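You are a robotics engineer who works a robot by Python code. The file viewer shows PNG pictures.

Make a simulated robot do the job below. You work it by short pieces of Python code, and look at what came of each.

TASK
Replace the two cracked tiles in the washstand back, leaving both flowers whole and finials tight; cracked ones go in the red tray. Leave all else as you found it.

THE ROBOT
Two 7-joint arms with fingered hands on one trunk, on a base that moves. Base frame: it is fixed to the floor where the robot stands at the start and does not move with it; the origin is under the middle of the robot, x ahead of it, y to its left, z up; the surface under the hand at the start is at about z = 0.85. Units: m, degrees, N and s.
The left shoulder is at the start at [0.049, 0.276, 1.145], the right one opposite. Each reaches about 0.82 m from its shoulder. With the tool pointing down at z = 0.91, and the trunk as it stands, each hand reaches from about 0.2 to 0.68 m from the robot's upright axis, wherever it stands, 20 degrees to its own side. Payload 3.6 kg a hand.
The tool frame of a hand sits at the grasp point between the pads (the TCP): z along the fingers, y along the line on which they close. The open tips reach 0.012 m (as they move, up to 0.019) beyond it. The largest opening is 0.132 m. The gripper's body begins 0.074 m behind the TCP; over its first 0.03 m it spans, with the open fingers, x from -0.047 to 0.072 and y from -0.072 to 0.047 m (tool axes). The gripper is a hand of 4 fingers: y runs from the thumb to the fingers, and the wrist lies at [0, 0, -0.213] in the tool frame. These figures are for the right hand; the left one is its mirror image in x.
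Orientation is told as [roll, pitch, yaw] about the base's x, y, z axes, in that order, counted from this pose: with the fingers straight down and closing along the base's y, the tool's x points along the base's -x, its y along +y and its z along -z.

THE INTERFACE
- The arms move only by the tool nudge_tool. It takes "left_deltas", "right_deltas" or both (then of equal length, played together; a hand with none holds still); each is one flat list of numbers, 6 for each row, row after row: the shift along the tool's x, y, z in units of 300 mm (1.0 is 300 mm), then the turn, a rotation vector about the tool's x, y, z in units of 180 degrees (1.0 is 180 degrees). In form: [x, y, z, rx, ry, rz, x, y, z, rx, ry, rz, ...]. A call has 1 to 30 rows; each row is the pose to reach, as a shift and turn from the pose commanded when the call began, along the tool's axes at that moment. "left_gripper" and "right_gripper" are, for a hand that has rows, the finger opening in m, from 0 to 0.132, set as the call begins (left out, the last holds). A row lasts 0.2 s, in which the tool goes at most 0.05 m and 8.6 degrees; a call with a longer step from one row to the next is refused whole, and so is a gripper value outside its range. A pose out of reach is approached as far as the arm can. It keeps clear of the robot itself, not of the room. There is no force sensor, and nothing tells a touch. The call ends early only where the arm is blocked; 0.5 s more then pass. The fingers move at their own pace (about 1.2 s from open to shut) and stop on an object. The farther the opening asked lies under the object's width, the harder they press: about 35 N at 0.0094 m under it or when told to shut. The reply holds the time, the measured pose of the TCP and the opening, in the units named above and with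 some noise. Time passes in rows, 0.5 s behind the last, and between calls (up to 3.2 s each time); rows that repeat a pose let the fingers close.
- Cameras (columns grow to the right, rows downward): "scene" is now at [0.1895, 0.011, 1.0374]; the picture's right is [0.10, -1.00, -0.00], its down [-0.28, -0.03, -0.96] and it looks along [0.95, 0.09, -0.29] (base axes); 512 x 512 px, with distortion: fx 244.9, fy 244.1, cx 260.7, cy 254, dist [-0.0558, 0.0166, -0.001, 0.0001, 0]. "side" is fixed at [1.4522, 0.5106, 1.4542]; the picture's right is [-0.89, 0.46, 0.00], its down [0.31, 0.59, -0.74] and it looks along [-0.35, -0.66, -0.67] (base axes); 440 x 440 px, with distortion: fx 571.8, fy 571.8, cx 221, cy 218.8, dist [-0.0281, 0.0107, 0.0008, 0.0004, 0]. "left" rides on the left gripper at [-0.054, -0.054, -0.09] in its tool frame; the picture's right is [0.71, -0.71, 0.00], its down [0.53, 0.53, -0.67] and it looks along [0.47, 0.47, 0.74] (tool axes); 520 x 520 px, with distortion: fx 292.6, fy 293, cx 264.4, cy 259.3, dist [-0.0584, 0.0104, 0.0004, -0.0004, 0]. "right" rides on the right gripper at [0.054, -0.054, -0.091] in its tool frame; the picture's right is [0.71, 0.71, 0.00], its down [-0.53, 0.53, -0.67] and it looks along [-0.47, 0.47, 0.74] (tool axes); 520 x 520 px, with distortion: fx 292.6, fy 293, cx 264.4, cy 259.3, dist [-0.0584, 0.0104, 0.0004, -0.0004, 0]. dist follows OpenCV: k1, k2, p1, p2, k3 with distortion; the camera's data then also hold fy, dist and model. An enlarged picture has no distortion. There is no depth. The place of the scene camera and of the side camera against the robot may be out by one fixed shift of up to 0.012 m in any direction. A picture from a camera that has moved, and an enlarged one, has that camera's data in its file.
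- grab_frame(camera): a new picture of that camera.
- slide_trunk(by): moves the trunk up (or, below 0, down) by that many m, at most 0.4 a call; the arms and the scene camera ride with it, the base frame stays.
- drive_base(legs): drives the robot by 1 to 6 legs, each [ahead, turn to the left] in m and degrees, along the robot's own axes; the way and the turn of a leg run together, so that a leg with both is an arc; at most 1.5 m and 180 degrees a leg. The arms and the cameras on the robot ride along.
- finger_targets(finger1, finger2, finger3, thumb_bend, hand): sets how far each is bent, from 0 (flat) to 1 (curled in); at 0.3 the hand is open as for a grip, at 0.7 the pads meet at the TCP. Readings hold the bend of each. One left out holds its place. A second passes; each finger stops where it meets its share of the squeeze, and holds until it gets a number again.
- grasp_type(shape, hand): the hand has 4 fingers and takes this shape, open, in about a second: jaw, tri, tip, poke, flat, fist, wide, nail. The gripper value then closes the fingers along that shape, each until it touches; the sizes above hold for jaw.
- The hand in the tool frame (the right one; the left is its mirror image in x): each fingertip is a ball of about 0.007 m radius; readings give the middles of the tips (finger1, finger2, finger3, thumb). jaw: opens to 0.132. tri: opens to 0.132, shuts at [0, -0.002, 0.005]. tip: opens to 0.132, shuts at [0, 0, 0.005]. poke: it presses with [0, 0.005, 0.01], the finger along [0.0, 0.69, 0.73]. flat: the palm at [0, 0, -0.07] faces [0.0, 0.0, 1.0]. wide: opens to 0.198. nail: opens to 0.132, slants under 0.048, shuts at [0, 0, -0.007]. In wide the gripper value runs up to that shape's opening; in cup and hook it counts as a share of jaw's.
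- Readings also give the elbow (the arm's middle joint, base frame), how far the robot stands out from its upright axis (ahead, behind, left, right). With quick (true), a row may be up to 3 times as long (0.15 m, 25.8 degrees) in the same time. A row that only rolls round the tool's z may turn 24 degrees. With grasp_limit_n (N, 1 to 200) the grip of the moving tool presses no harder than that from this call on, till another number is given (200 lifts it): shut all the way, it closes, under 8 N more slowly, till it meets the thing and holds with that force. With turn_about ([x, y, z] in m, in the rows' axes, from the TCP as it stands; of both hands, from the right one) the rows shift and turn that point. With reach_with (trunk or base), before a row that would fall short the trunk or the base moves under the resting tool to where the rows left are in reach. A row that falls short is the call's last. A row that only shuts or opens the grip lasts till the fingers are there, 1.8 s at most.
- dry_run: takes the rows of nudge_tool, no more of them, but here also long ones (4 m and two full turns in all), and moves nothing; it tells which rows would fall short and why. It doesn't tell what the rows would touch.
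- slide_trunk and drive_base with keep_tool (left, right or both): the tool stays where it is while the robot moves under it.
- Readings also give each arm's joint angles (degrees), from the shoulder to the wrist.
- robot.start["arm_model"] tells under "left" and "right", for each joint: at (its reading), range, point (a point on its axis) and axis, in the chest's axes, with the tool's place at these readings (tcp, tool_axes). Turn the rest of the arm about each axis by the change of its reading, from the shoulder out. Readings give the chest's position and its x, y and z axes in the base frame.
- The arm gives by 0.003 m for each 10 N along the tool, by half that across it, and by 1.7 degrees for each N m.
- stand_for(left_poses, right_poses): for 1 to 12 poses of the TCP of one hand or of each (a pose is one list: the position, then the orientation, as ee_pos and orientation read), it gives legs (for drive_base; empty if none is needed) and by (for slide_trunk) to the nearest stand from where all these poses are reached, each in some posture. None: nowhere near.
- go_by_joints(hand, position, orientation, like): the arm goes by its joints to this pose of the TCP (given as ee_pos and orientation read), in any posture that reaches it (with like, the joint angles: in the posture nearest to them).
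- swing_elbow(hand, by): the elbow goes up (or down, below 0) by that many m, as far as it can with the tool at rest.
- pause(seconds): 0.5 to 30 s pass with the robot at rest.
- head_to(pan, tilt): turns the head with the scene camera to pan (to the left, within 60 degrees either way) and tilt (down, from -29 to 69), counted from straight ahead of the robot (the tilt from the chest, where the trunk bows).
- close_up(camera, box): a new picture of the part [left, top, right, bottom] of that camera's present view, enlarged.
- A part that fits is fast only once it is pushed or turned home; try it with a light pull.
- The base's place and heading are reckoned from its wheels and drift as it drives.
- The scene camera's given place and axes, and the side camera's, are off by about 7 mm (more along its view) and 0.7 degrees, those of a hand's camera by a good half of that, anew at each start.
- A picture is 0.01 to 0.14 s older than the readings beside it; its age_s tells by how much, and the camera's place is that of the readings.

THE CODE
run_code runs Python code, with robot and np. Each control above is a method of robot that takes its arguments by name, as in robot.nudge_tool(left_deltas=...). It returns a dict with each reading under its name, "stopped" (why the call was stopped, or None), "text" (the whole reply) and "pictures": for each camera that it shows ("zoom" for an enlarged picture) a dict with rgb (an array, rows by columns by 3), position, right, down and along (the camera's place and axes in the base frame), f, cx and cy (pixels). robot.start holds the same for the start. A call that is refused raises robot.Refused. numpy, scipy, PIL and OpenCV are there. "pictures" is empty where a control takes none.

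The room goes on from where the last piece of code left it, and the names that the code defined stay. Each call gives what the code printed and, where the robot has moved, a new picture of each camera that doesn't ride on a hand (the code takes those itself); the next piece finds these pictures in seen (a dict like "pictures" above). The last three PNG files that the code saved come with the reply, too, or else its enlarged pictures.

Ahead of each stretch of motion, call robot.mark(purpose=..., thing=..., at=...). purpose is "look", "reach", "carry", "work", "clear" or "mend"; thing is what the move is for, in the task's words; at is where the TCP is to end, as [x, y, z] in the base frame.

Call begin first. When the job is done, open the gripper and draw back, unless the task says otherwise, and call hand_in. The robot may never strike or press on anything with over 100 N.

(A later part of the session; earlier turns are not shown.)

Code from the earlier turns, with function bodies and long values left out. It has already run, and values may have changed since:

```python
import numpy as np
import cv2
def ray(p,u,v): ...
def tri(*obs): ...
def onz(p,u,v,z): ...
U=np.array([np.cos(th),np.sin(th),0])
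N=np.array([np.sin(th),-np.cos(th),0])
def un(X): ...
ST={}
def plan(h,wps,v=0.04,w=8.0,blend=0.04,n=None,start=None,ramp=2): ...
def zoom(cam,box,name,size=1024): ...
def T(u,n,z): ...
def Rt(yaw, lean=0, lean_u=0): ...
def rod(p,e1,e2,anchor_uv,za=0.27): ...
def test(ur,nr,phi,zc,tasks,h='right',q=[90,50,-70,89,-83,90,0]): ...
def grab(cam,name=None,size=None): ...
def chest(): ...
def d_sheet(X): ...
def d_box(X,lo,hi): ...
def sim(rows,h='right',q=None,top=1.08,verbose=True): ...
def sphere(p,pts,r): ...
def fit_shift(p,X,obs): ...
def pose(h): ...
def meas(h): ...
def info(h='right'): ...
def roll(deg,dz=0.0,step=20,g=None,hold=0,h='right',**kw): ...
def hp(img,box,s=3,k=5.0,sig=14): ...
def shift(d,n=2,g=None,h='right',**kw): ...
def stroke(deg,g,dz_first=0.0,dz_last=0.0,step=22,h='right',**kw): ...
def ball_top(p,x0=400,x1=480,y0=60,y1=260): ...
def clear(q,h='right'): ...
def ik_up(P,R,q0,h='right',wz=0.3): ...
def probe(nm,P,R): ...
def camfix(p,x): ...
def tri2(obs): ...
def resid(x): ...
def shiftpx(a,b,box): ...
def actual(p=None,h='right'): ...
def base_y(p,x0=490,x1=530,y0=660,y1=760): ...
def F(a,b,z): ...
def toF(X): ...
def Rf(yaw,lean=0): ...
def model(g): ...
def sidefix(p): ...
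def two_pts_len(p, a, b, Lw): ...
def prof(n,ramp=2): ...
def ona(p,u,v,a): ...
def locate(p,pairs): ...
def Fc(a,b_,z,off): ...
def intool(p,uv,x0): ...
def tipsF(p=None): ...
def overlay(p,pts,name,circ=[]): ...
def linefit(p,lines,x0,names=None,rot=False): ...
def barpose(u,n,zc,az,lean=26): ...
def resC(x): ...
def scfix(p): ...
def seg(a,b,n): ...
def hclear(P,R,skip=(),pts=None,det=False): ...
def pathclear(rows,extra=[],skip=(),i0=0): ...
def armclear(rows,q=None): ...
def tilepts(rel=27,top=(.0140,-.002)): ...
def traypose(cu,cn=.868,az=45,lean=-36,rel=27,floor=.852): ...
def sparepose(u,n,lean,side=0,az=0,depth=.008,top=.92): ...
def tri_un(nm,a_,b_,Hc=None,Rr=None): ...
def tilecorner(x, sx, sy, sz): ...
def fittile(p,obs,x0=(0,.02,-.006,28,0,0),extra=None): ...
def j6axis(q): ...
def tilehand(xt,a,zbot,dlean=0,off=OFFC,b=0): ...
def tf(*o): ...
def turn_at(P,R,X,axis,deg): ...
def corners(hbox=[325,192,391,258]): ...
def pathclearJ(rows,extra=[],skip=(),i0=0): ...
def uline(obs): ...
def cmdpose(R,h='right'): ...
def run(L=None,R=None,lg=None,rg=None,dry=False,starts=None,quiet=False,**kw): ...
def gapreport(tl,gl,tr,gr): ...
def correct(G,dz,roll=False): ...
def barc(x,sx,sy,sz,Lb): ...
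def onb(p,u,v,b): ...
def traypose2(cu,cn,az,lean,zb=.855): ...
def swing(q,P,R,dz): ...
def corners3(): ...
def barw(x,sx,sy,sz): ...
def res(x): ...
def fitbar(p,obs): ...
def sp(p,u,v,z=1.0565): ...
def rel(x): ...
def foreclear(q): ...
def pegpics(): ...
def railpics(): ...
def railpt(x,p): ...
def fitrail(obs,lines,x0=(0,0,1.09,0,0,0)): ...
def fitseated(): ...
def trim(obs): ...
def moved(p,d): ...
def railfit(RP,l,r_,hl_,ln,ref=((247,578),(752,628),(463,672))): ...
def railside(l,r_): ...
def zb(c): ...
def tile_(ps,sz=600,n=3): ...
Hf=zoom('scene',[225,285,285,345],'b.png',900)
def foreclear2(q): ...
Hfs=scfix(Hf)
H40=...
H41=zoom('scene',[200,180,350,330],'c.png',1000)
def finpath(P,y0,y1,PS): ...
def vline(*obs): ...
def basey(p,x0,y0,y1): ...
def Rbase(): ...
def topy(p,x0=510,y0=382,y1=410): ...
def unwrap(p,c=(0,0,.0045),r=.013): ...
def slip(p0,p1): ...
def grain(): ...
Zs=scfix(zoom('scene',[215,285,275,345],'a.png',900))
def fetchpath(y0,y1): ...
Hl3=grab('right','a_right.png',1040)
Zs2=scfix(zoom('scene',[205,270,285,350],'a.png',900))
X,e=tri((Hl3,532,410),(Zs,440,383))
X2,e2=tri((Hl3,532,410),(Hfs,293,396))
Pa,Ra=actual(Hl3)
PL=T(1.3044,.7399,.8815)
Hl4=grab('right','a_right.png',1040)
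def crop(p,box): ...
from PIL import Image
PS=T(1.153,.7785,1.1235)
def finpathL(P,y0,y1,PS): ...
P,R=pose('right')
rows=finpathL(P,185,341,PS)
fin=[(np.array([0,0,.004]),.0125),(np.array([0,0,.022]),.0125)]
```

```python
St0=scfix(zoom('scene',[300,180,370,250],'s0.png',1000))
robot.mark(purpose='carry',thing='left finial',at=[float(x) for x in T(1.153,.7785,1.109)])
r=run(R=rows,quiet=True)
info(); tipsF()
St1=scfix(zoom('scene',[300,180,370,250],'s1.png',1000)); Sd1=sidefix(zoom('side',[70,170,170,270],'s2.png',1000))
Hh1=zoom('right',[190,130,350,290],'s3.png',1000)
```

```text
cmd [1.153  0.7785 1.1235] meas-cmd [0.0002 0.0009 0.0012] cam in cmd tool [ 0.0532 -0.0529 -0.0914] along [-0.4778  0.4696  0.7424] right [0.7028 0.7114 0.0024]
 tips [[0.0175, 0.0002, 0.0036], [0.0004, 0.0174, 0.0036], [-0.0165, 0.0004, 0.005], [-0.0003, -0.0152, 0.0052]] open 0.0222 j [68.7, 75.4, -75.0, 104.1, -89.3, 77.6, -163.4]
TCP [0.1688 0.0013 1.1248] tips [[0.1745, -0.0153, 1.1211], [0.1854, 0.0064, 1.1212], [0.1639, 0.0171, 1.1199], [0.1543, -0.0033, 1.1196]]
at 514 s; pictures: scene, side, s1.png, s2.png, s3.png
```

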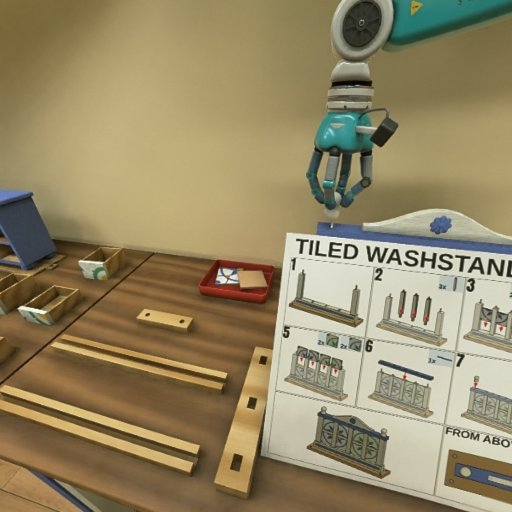

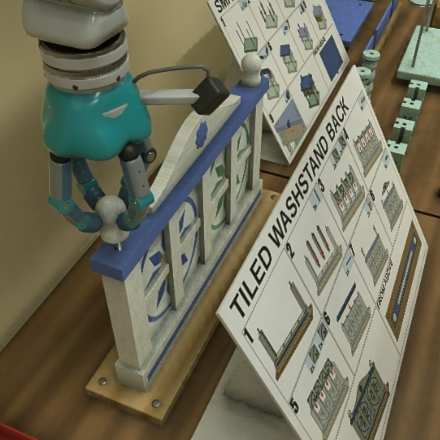

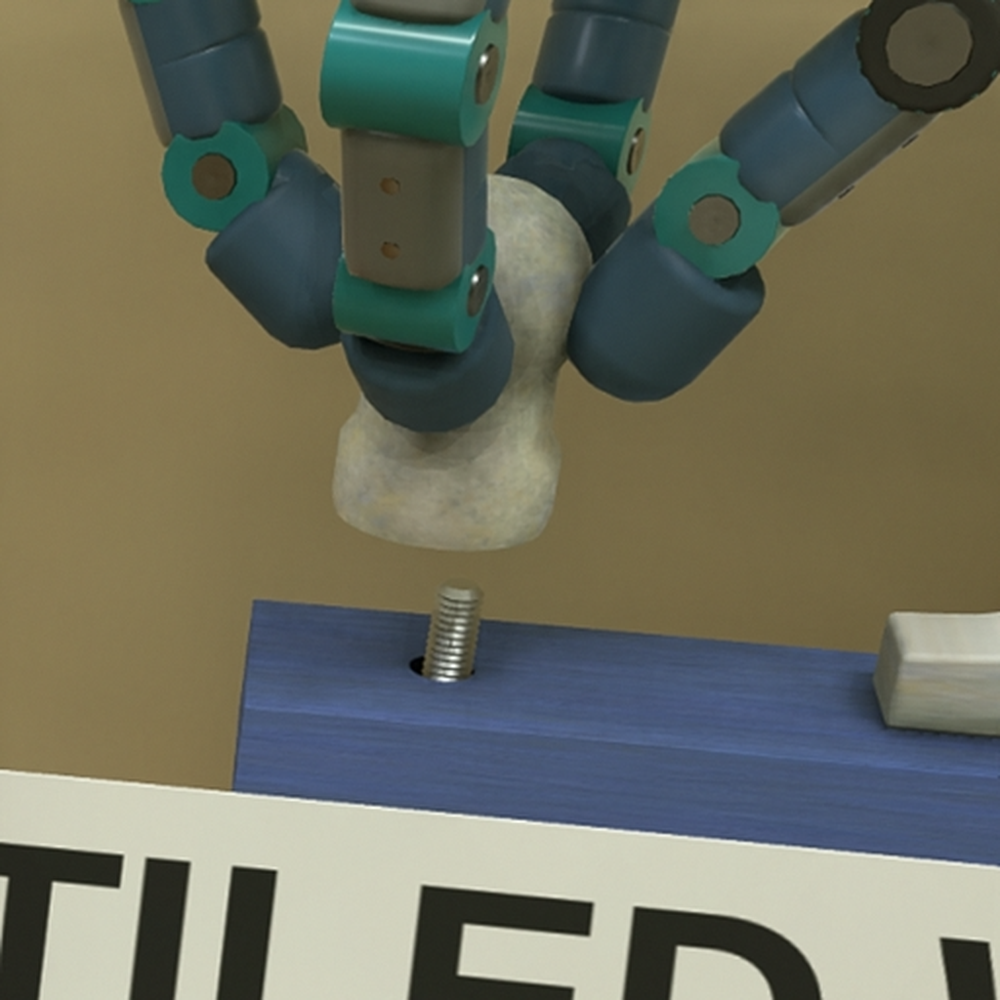

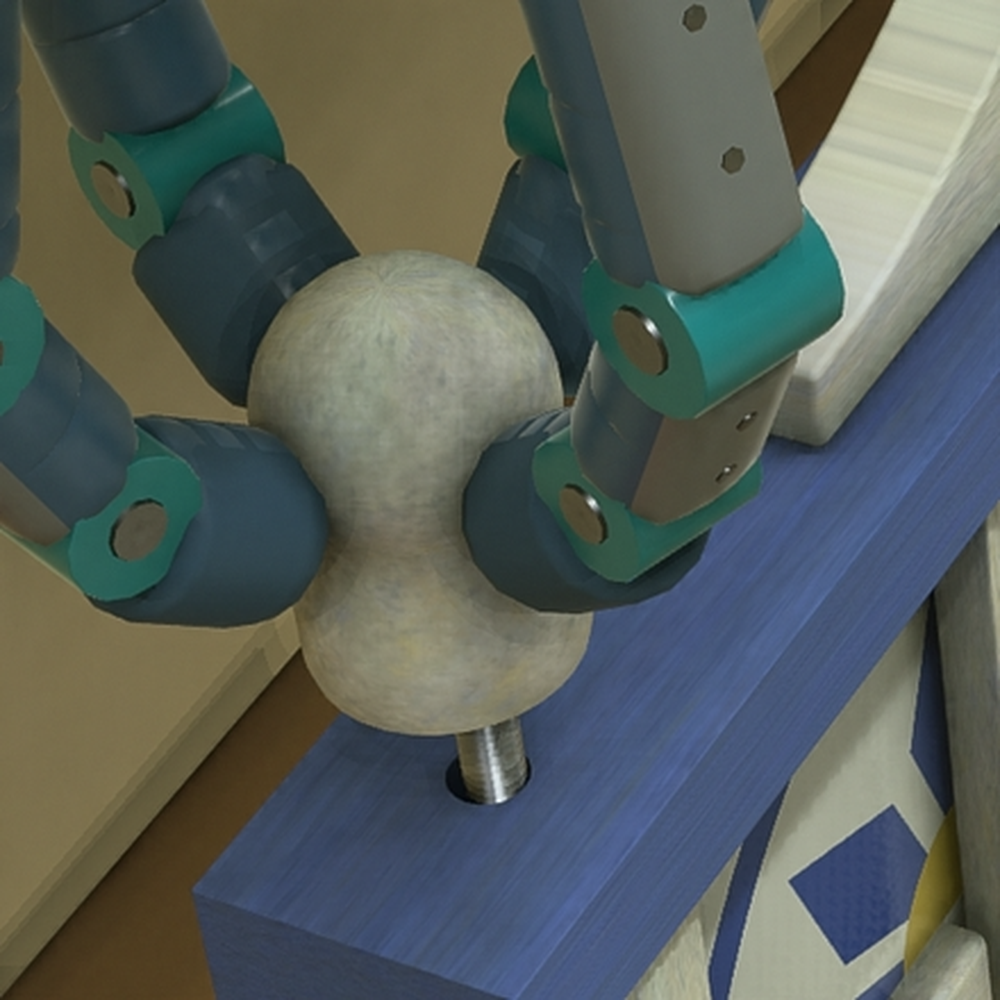

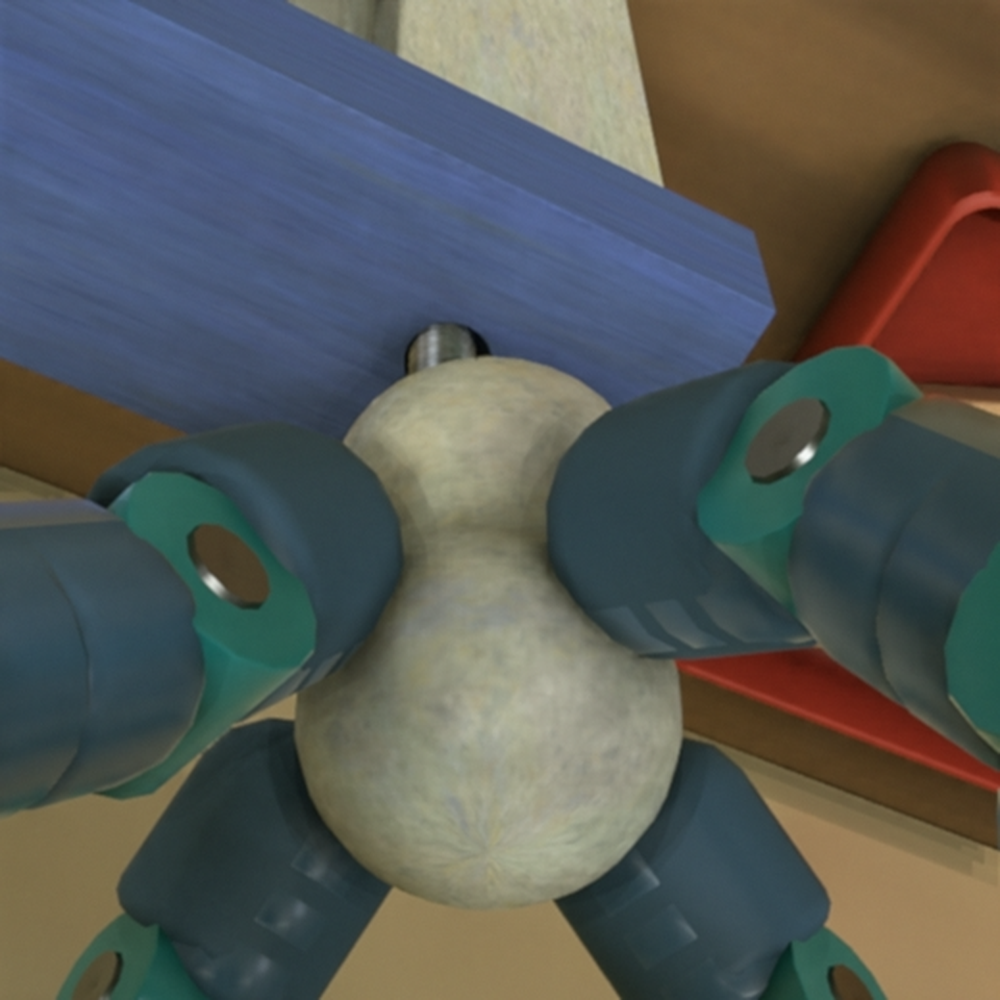

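```python
st={'sc':(St1,456,625),'sd':(Sd1,492,758),'h':(Hh1,441,352)}
fb={'sc':(St1,446,492),'sd':(Sd1,445,610),'h':(Hh1,487,490)}
bl={'sd':(Sd1,405,408),'h':(Hh1,489,716)}
for a_,b_ in (('sc','sd'),('sd','h'),('sc','h')):
    S_,an=vline(st[a_],st[b_]); F_,_=vline(fb[a_],fb[b_])
    print(a_,b_,'angle',round(an),'stud',un(S_),'base',un(F_),'diff mm',(un(S_-F_)*1000).round(1))
B_,_=vline(bl['sd'],bl['h']); F_,_=vline(fb['sd'],fb['h']); print('ball-base',(un(B_-F_)*1000).round(1))
print('ball 3D',un(tri(bl['sd'],bl['h'])[0]), 'stud top',un(tri((St1,461,590),(Sd1,480,690))[0]))
def lat(p,o1,o2,X):
    # lateral offset between two vertical lines seen in one camera
    o,d1=ray(p,*o1); _,d2=ray(p,*o2); a1=np.arctan2(d1[1],d1[0]); a2=np.arctan2(d2[1],d2[0]); dist=np.linalg.norm((X-o)[:2])
    m=np.array([-np.sin(a1),np.cos(a1),0]); return un(m).round(2),round((a2-a1)*dist*1000,2)
X=T(1.152,.779,1.08)
for k in st: print(k,lat(st[k][0],fb[k][1:],st[k][1:],X))
```

```text
sc sd angle 48 stud [1.1514 0.7786 0.    ] base [1.155  0.7782 0.    ] diff mm [-3.7  0.4  0. ]
sd h angle 77 stud [1.1505 0.7793 0.    ] base [1.1544 0.7786 0.    ] diff mm [-3.9  0.6  0. ]
sc h angle 29 stud [1.1512 0.7808 0.    ] base [1.1549 0.7796 0.    ] diff mm [-3.8  1.2  0. ]
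ball-base [0.1 0.4 0. ]
ball 3D [1.155  0.7793 1.1196] stud top [1.1517 0.7783 1.0831]
sc (array([1.  , 0.08, 0.  ]), np.float64(-3.64))
sd (array([0.61, 0.8 , 0.  ]), np.float64(-1.88))
h (array([ 0.89, -0.45,  0.  ]), np.float64(-3.83))
at 514 s; pictures: none, as the robot has not moved
```

```python
shift(-.0038*U+.0006*N+np.array([0,0,-.003]),n=2)
info(); tipsF()
St2=scfix(zoom('scene',[300,180,370,250],'s1.png',1000)); Sd2=sidefix(zoom('side',[70,170,170,270],'s2.png',1000))
Hh2=zoom('right',[190,130,350,290],'s3.png',1000)
```

```text
cmd [1.1492 0.7791 1.1205] meas-cmd [-0.0004  0.0009  0.0011] cam in cmd tool [ 0.0557 -0.0533 -0.0891] along [-0.4789  0.4713  0.7407] right [0.7031 0.7112 0.0019]
 tips [[0.0175, 0.0002, 0.0036], [0.0004, 0.0174, 0.0036], [-0.0165, 0.0004, 0.005], [-0.0003, -0.0152, 0.0052]] open 0.0222 j [68.1, 75.8, -75.1, 104.3, -89.6, 77.0, -163.6]
TCP [ 0.1656 -0.0004  1.1197] tips [[0.1713, -0.0169, 1.116], [0.1822, 0.0047, 1.1161], [0.1607, 0.0154, 1.1148], [0.151, -0.0049, 1.1145]]
at 515 s; pictures: scene, side, s1.png, s2.png, s3.png
```

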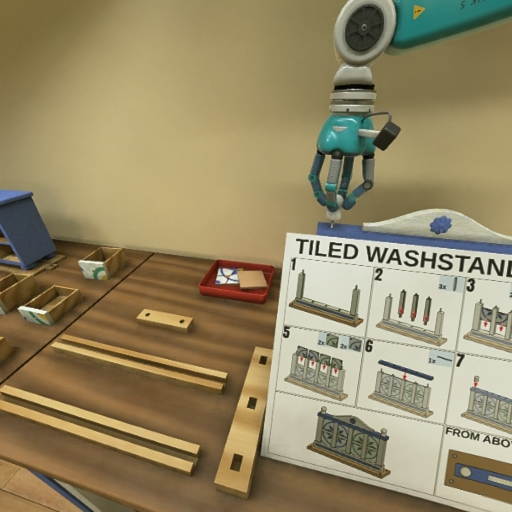

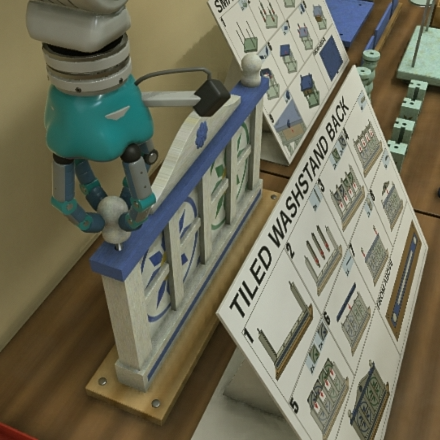

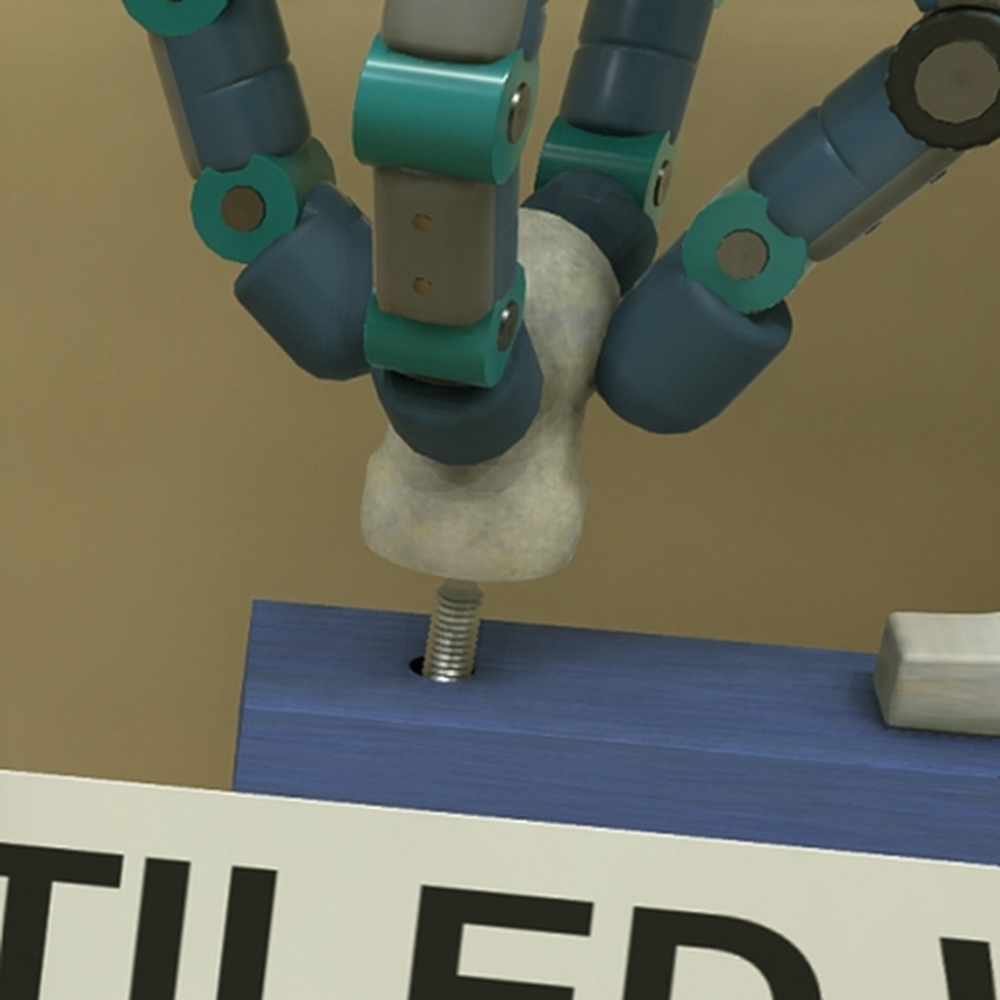

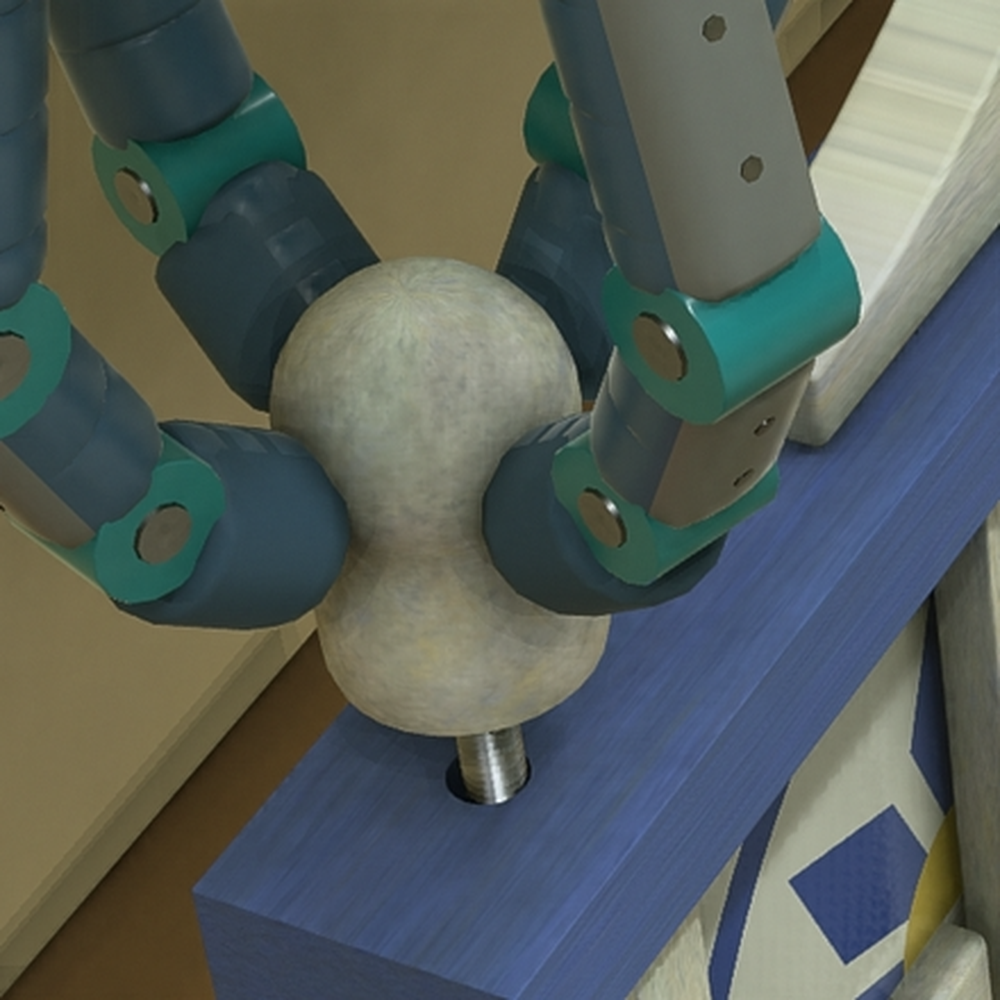

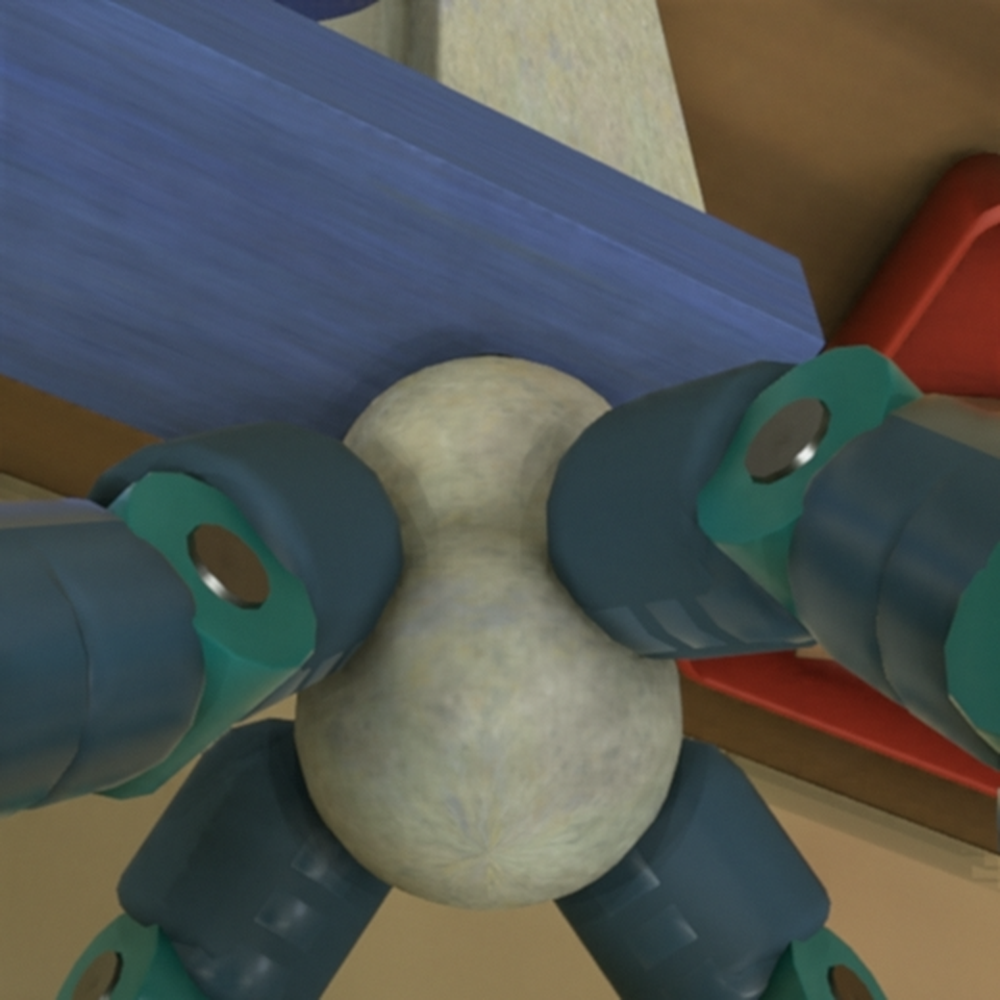

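```python
S_,an=vline((St2,456,625),(Sd2,492,758)); F_,_=vline((St2,473.5,523),(Sd2,463,612))
print((un(S_-F_)*1000).round(2))
print(lat(St2,(473.5,523),(456,625),X),lat(Sd2,(463,612),(492,758),X))
```

```text
[ 0.17 -0.56  0.  ]
(array([1.  , 0.08, 0.  ]), np.float64(0.12)) (array([0.6, 0.8, 0. ]), np.float64(-0.35))
at 515 s; pictures: none, as the robot has not moved
```

```python
shift(.0002*U-.0005*N+np.array([0,0,-.012]),n=3)
info(); tipsF()
St3=scfix(zoom('scene',[300,180,370,250],'s1.png',1000)); Sd3=sidefix(zoom('side',[70,170,170,270],'s2.png',1000))
Hh3=zoom('right',[190,130,350,290],'s3.png',1000)
```

```text
cmd [1.1494 0.7786 1.1085] meas-cmd [-0.001  -0.0008  0.0001] cam in cmd tool [ 0.053  -0.0533 -0.0884] along [-0.4782  0.4689  0.7427] right [0.7024 0.7118 0.0028]
 tips [[0.0175, 0.0002, 0.0036], [0.0004, 0.0174, 0.0036], [-0.0165, 0.0004, 0.005], [-0.0003, -0.0152, 0.0052]] open 0.0223 j [67.0, 75.1, -75.6, 104.0, -90.8, 75.8, -163.3]
TCP [0.1647 0.0015 1.1068] tips [[0.1704, -0.0151, 1.1031], [0.1813, 0.0066, 1.1031], [0.1598, 0.0172, 1.1018], [0.1501, -0.0031, 1.1016]]
at 516 s; pictures: scene, side, s1.png, s2.png, s3.png
```

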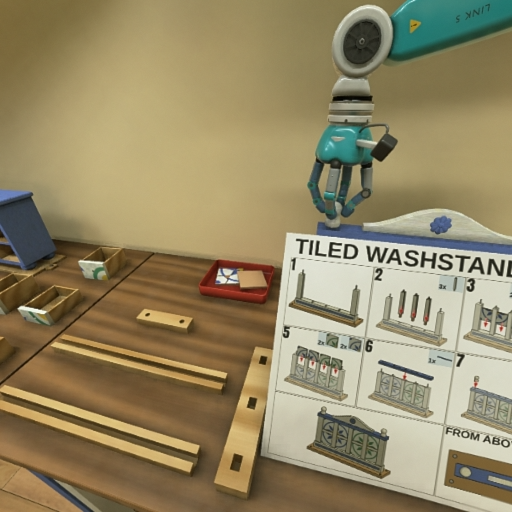

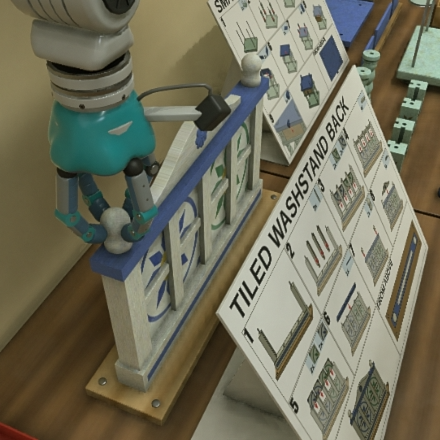

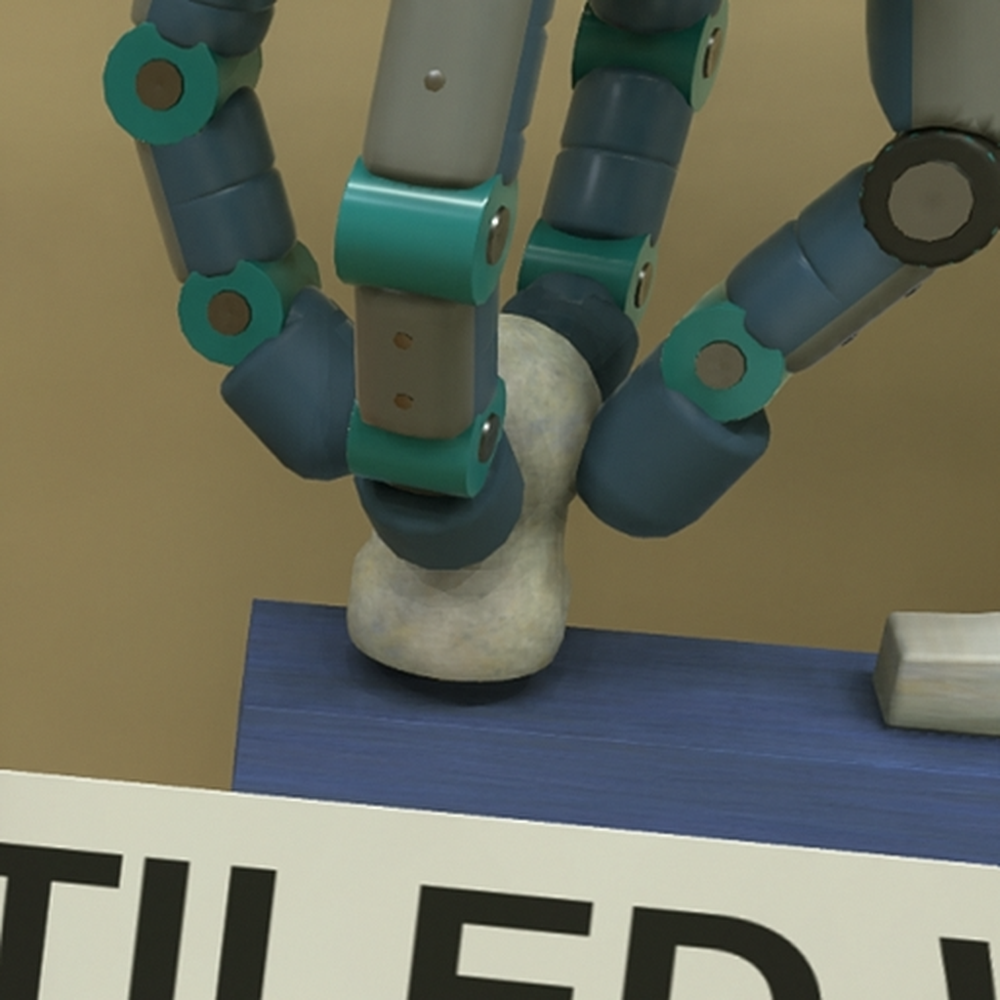

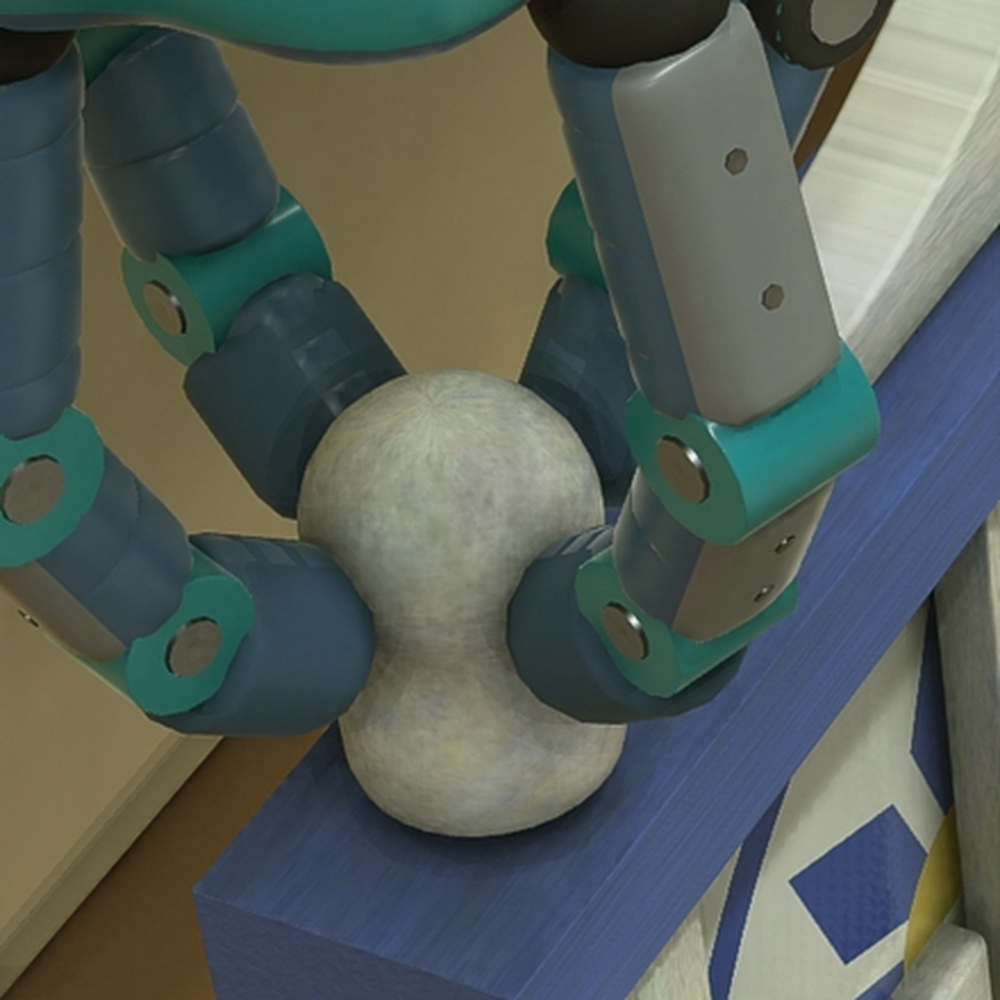

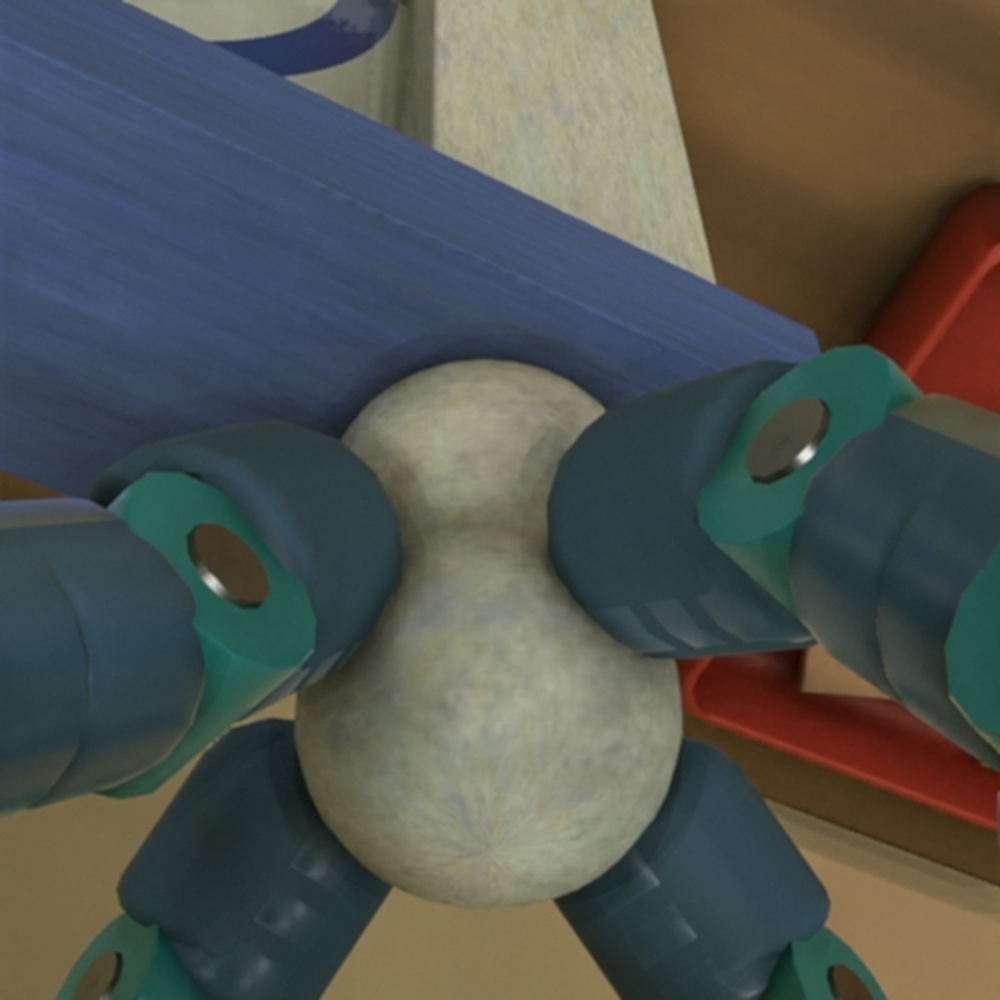

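```python
robot.mark(purpose='work',thing='left finial',at=[float(x) for x in T(1.1494,.7786,1.1065)])
def lvl(name=None):
    s_=scfix(zoom('scene',[300,180,370,250],name and name+'_sc.png',1000)); d_=sidefix(zoom('side',[70,170,170,270],name and name+'_sd.png',1000))
    return s_,d_
print('before',basey(St3,470,660,730),basey(Sd3,485,815,890))
shift(np.array([0,0,-.002]),n=1)
info()
St4,Sd4=lvl('s'); print('after',basey(St4,470,660,730),basey(Sd4,485,815,890))
g0=grain()
```

```text
before 680.4122716728186 835.2792695755899
 cmd [1.1494 0.7786 1.1065] meas-cmd [-0.001  -0.0008  0.002 ] cam in cmd tool [ 0.0533 -0.0534 -0.0901] along [-0.4796  0.4697  0.7412] right [0.7022 0.712  0.0032]
 tips [[0.0175, 0.0002, 0.0036], [0.0004, 0.0174, 0.0036], [-0.0165, 0.0004, 0.005], [-0.0003, -0.0152, 0.0052]] open 0.0223 j [67.0, 75.0, -75.6, 104.0, -90.9, 75.8, -163.3]
after 681.0977826596613 835.3677921937209
at 517 s; pictures: scene, side, s_sc.png, s_sd.png
```

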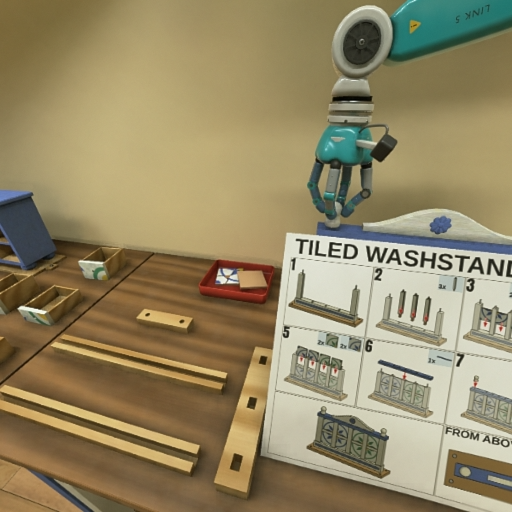

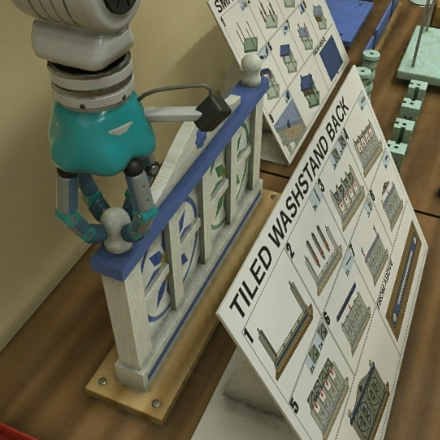

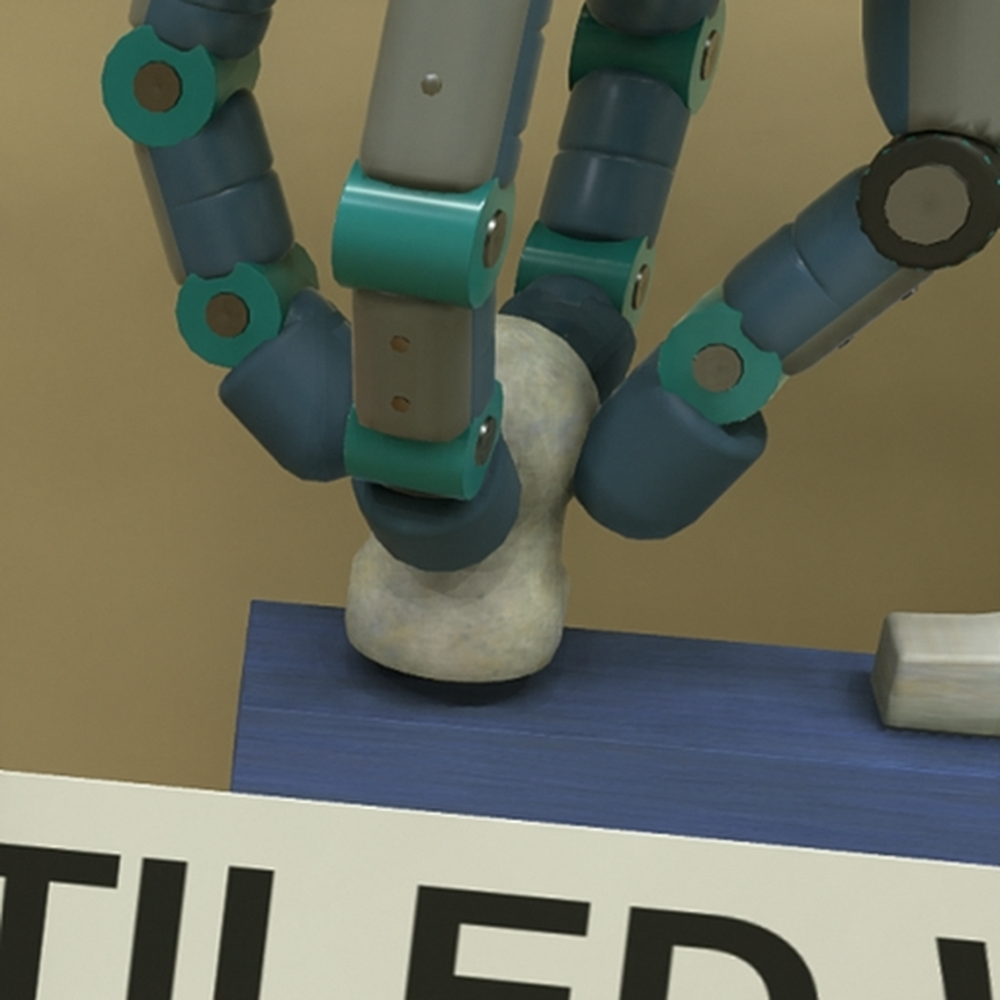

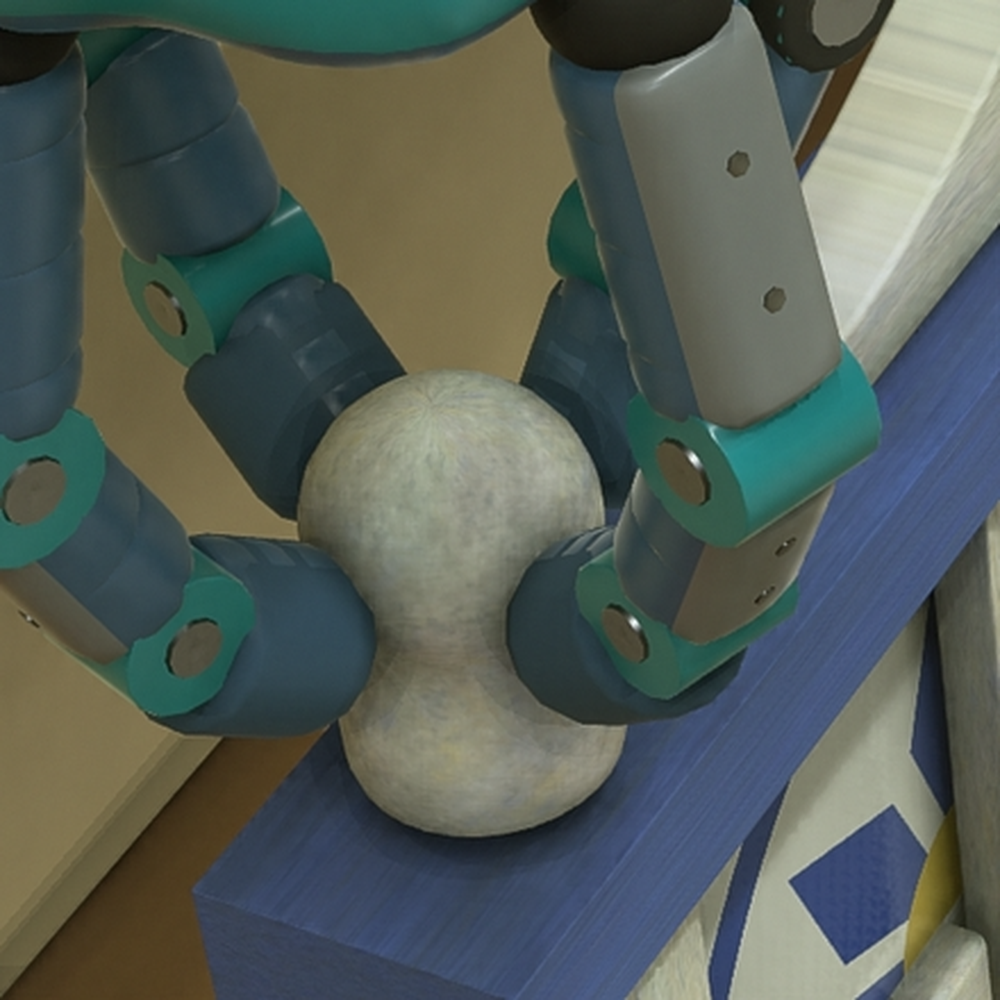

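```python
r=stroke(-330,None)
info()
St5,Sd5=lvl('s'); print('after',basey(St5,470,660,730),basey(Sd5,485,815,890))
g1=grain(); print('slip',slip(g0,g1))
```

```text
cmd [1.1494 0.7786 1.1065] meas-cmd [0.0004 0.0003 0.0011] cam in cmd tool [ 0.0532 -0.0532 -0.09  ] along [-0.4792  0.4681  0.7424] right [0.7036 0.7106 0.0061]
 tips [[0.0171, 0.0001, 0.0041], [0.0004, 0.0174, 0.0036], [-0.0165, 0.0004, 0.005], [-0.0003, -0.0152, 0.0052]] open 0.022 j [66.5, 74.8, -75.4, 103.8, -91.2, 75.7, 166.6]
after 694.4043786497776 842.3954405518884
slip (-2.0, 0.82)
at 520 s; pictures: scene, side, s_sc.png, s_sd.png
```

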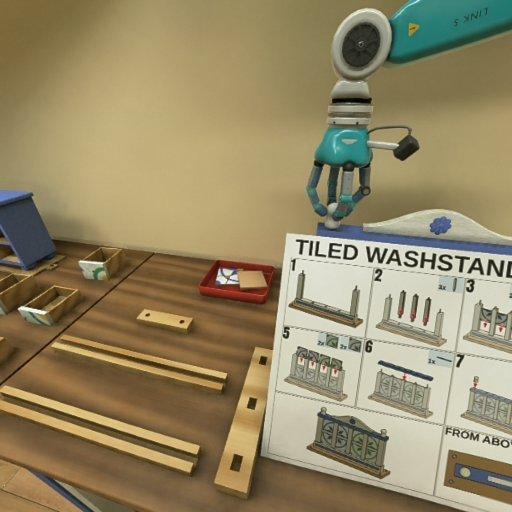

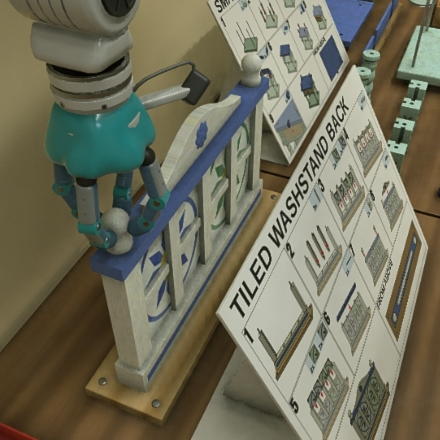

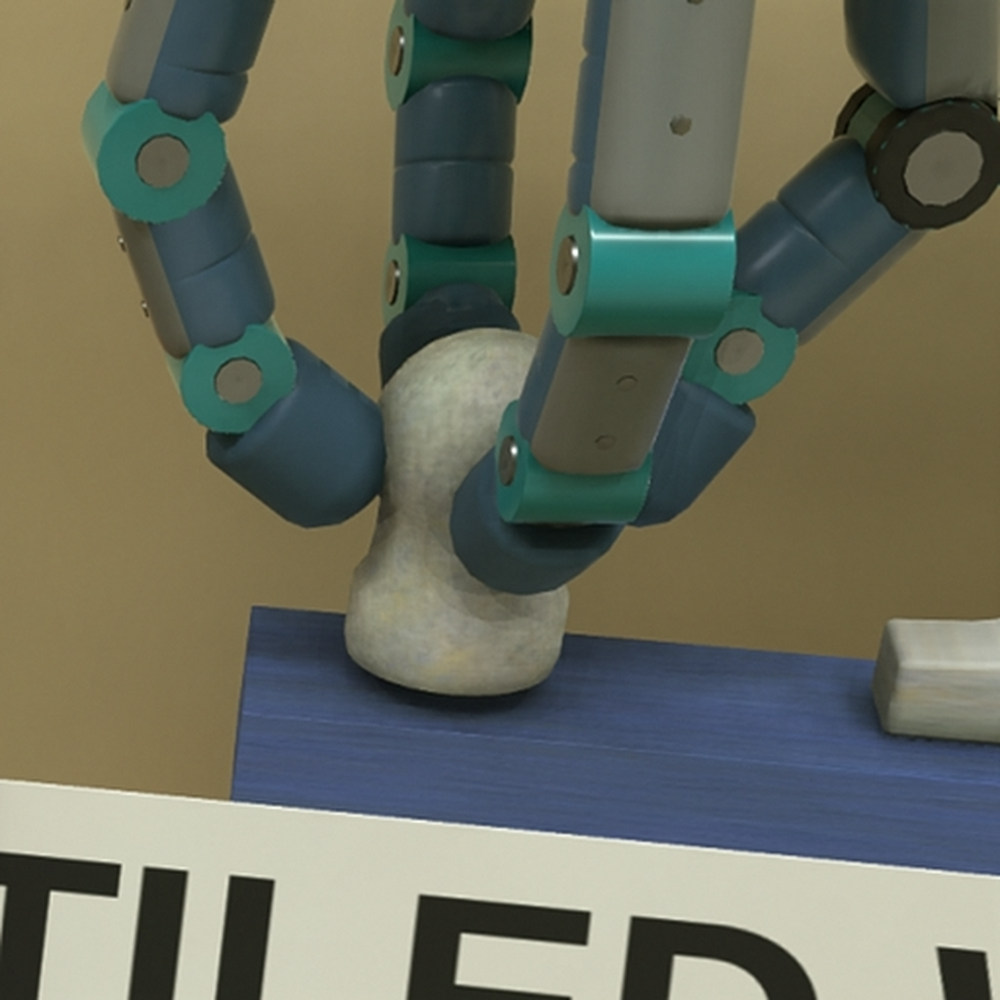

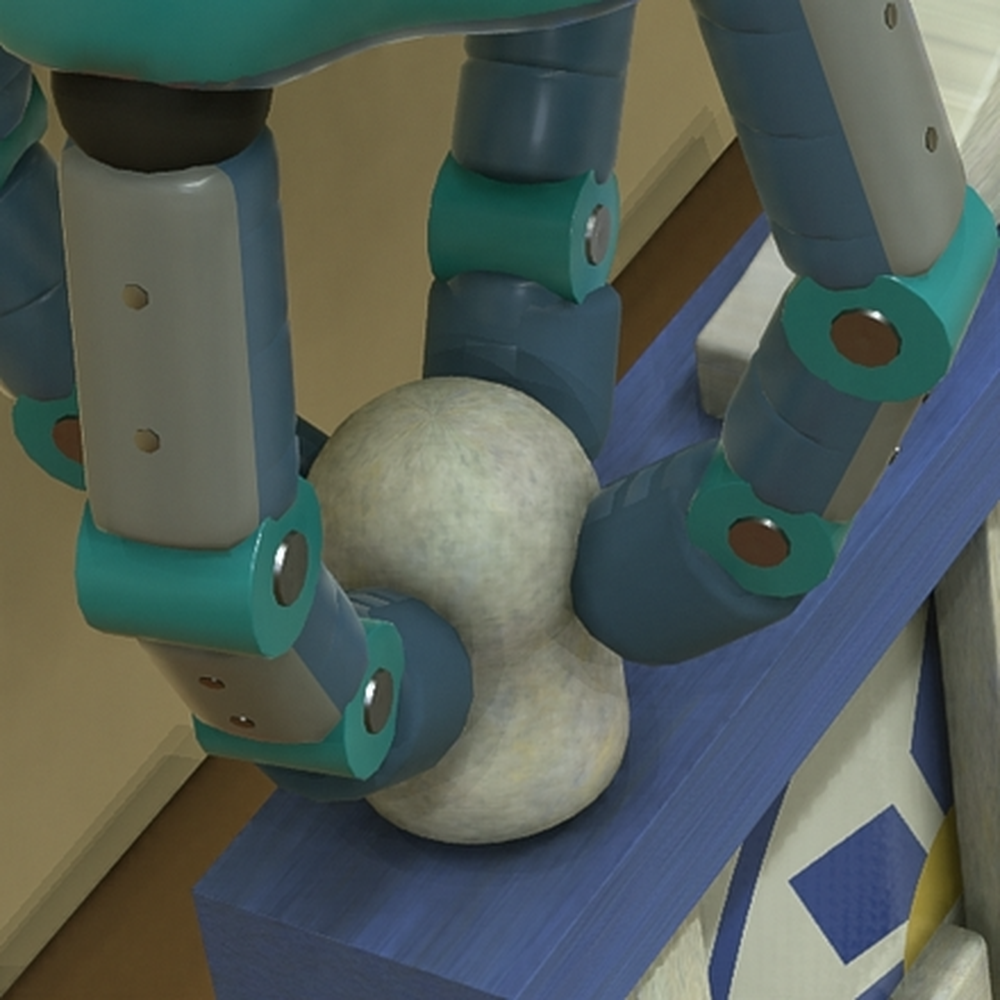

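```python
for k in range(2):
    r=stroke(330,.042)
    if r['stopped']: break
    r=stroke(-330,0.0,dz_first=-.0007,grasp_limit_n=20)
    if r['stopped']: break
    St6,Sd6=lvl('s'); print('after',basey(Sd6,485,815,890), ST['right_opening'], ST['right_fingertips'], ST['right_joint angles'])
info()
```

```text
after 849.1312084699723 0.0209 [[0.0169, 0.0004, 0.0052], [0.0008, 0.0169, 0.005], [-0.0156, 0.0, 0.0057], [-0.0002, -0.0165, 0.004]] [65.0, 74.4, -74.0, 103.7, -91.8, 76.0, 166.6]
after 856.1092283746519 0.0206 [[0.0174, 0.0001, 0.0055], [-0.0003, 0.0177, 0.0038], [-0.0145, 0.0003, 0.005], [-0.0003, -0.015, 0.0056]] [66.5, 74.9, -75.4, 104.2, -91.5, 75.5, 167.0]
 cmd [1.1494 0.7786 1.1051] meas-cmd [ 0.0013  0.0012 -0.0012] cam in cmd tool [ 0.0543 -0.0521 -0.0871] along [-0.4831  0.4691  0.7393] right [0.7029 0.7112 0.0079]
 tips [[0.0174, 0.0001, 0.0055], [-0.0003, 0.0177, 0.0038], [-0.0145, 0.0003, 0.005], [-0.0003, -0.015, 0.0056]] open 0.0206 j [66.5, 74.9, -75.4, 104.2, -91.5, 75.5, 167.0]
at 540 s; pictures: scene, side, s_sc.png, s_sd.png
```

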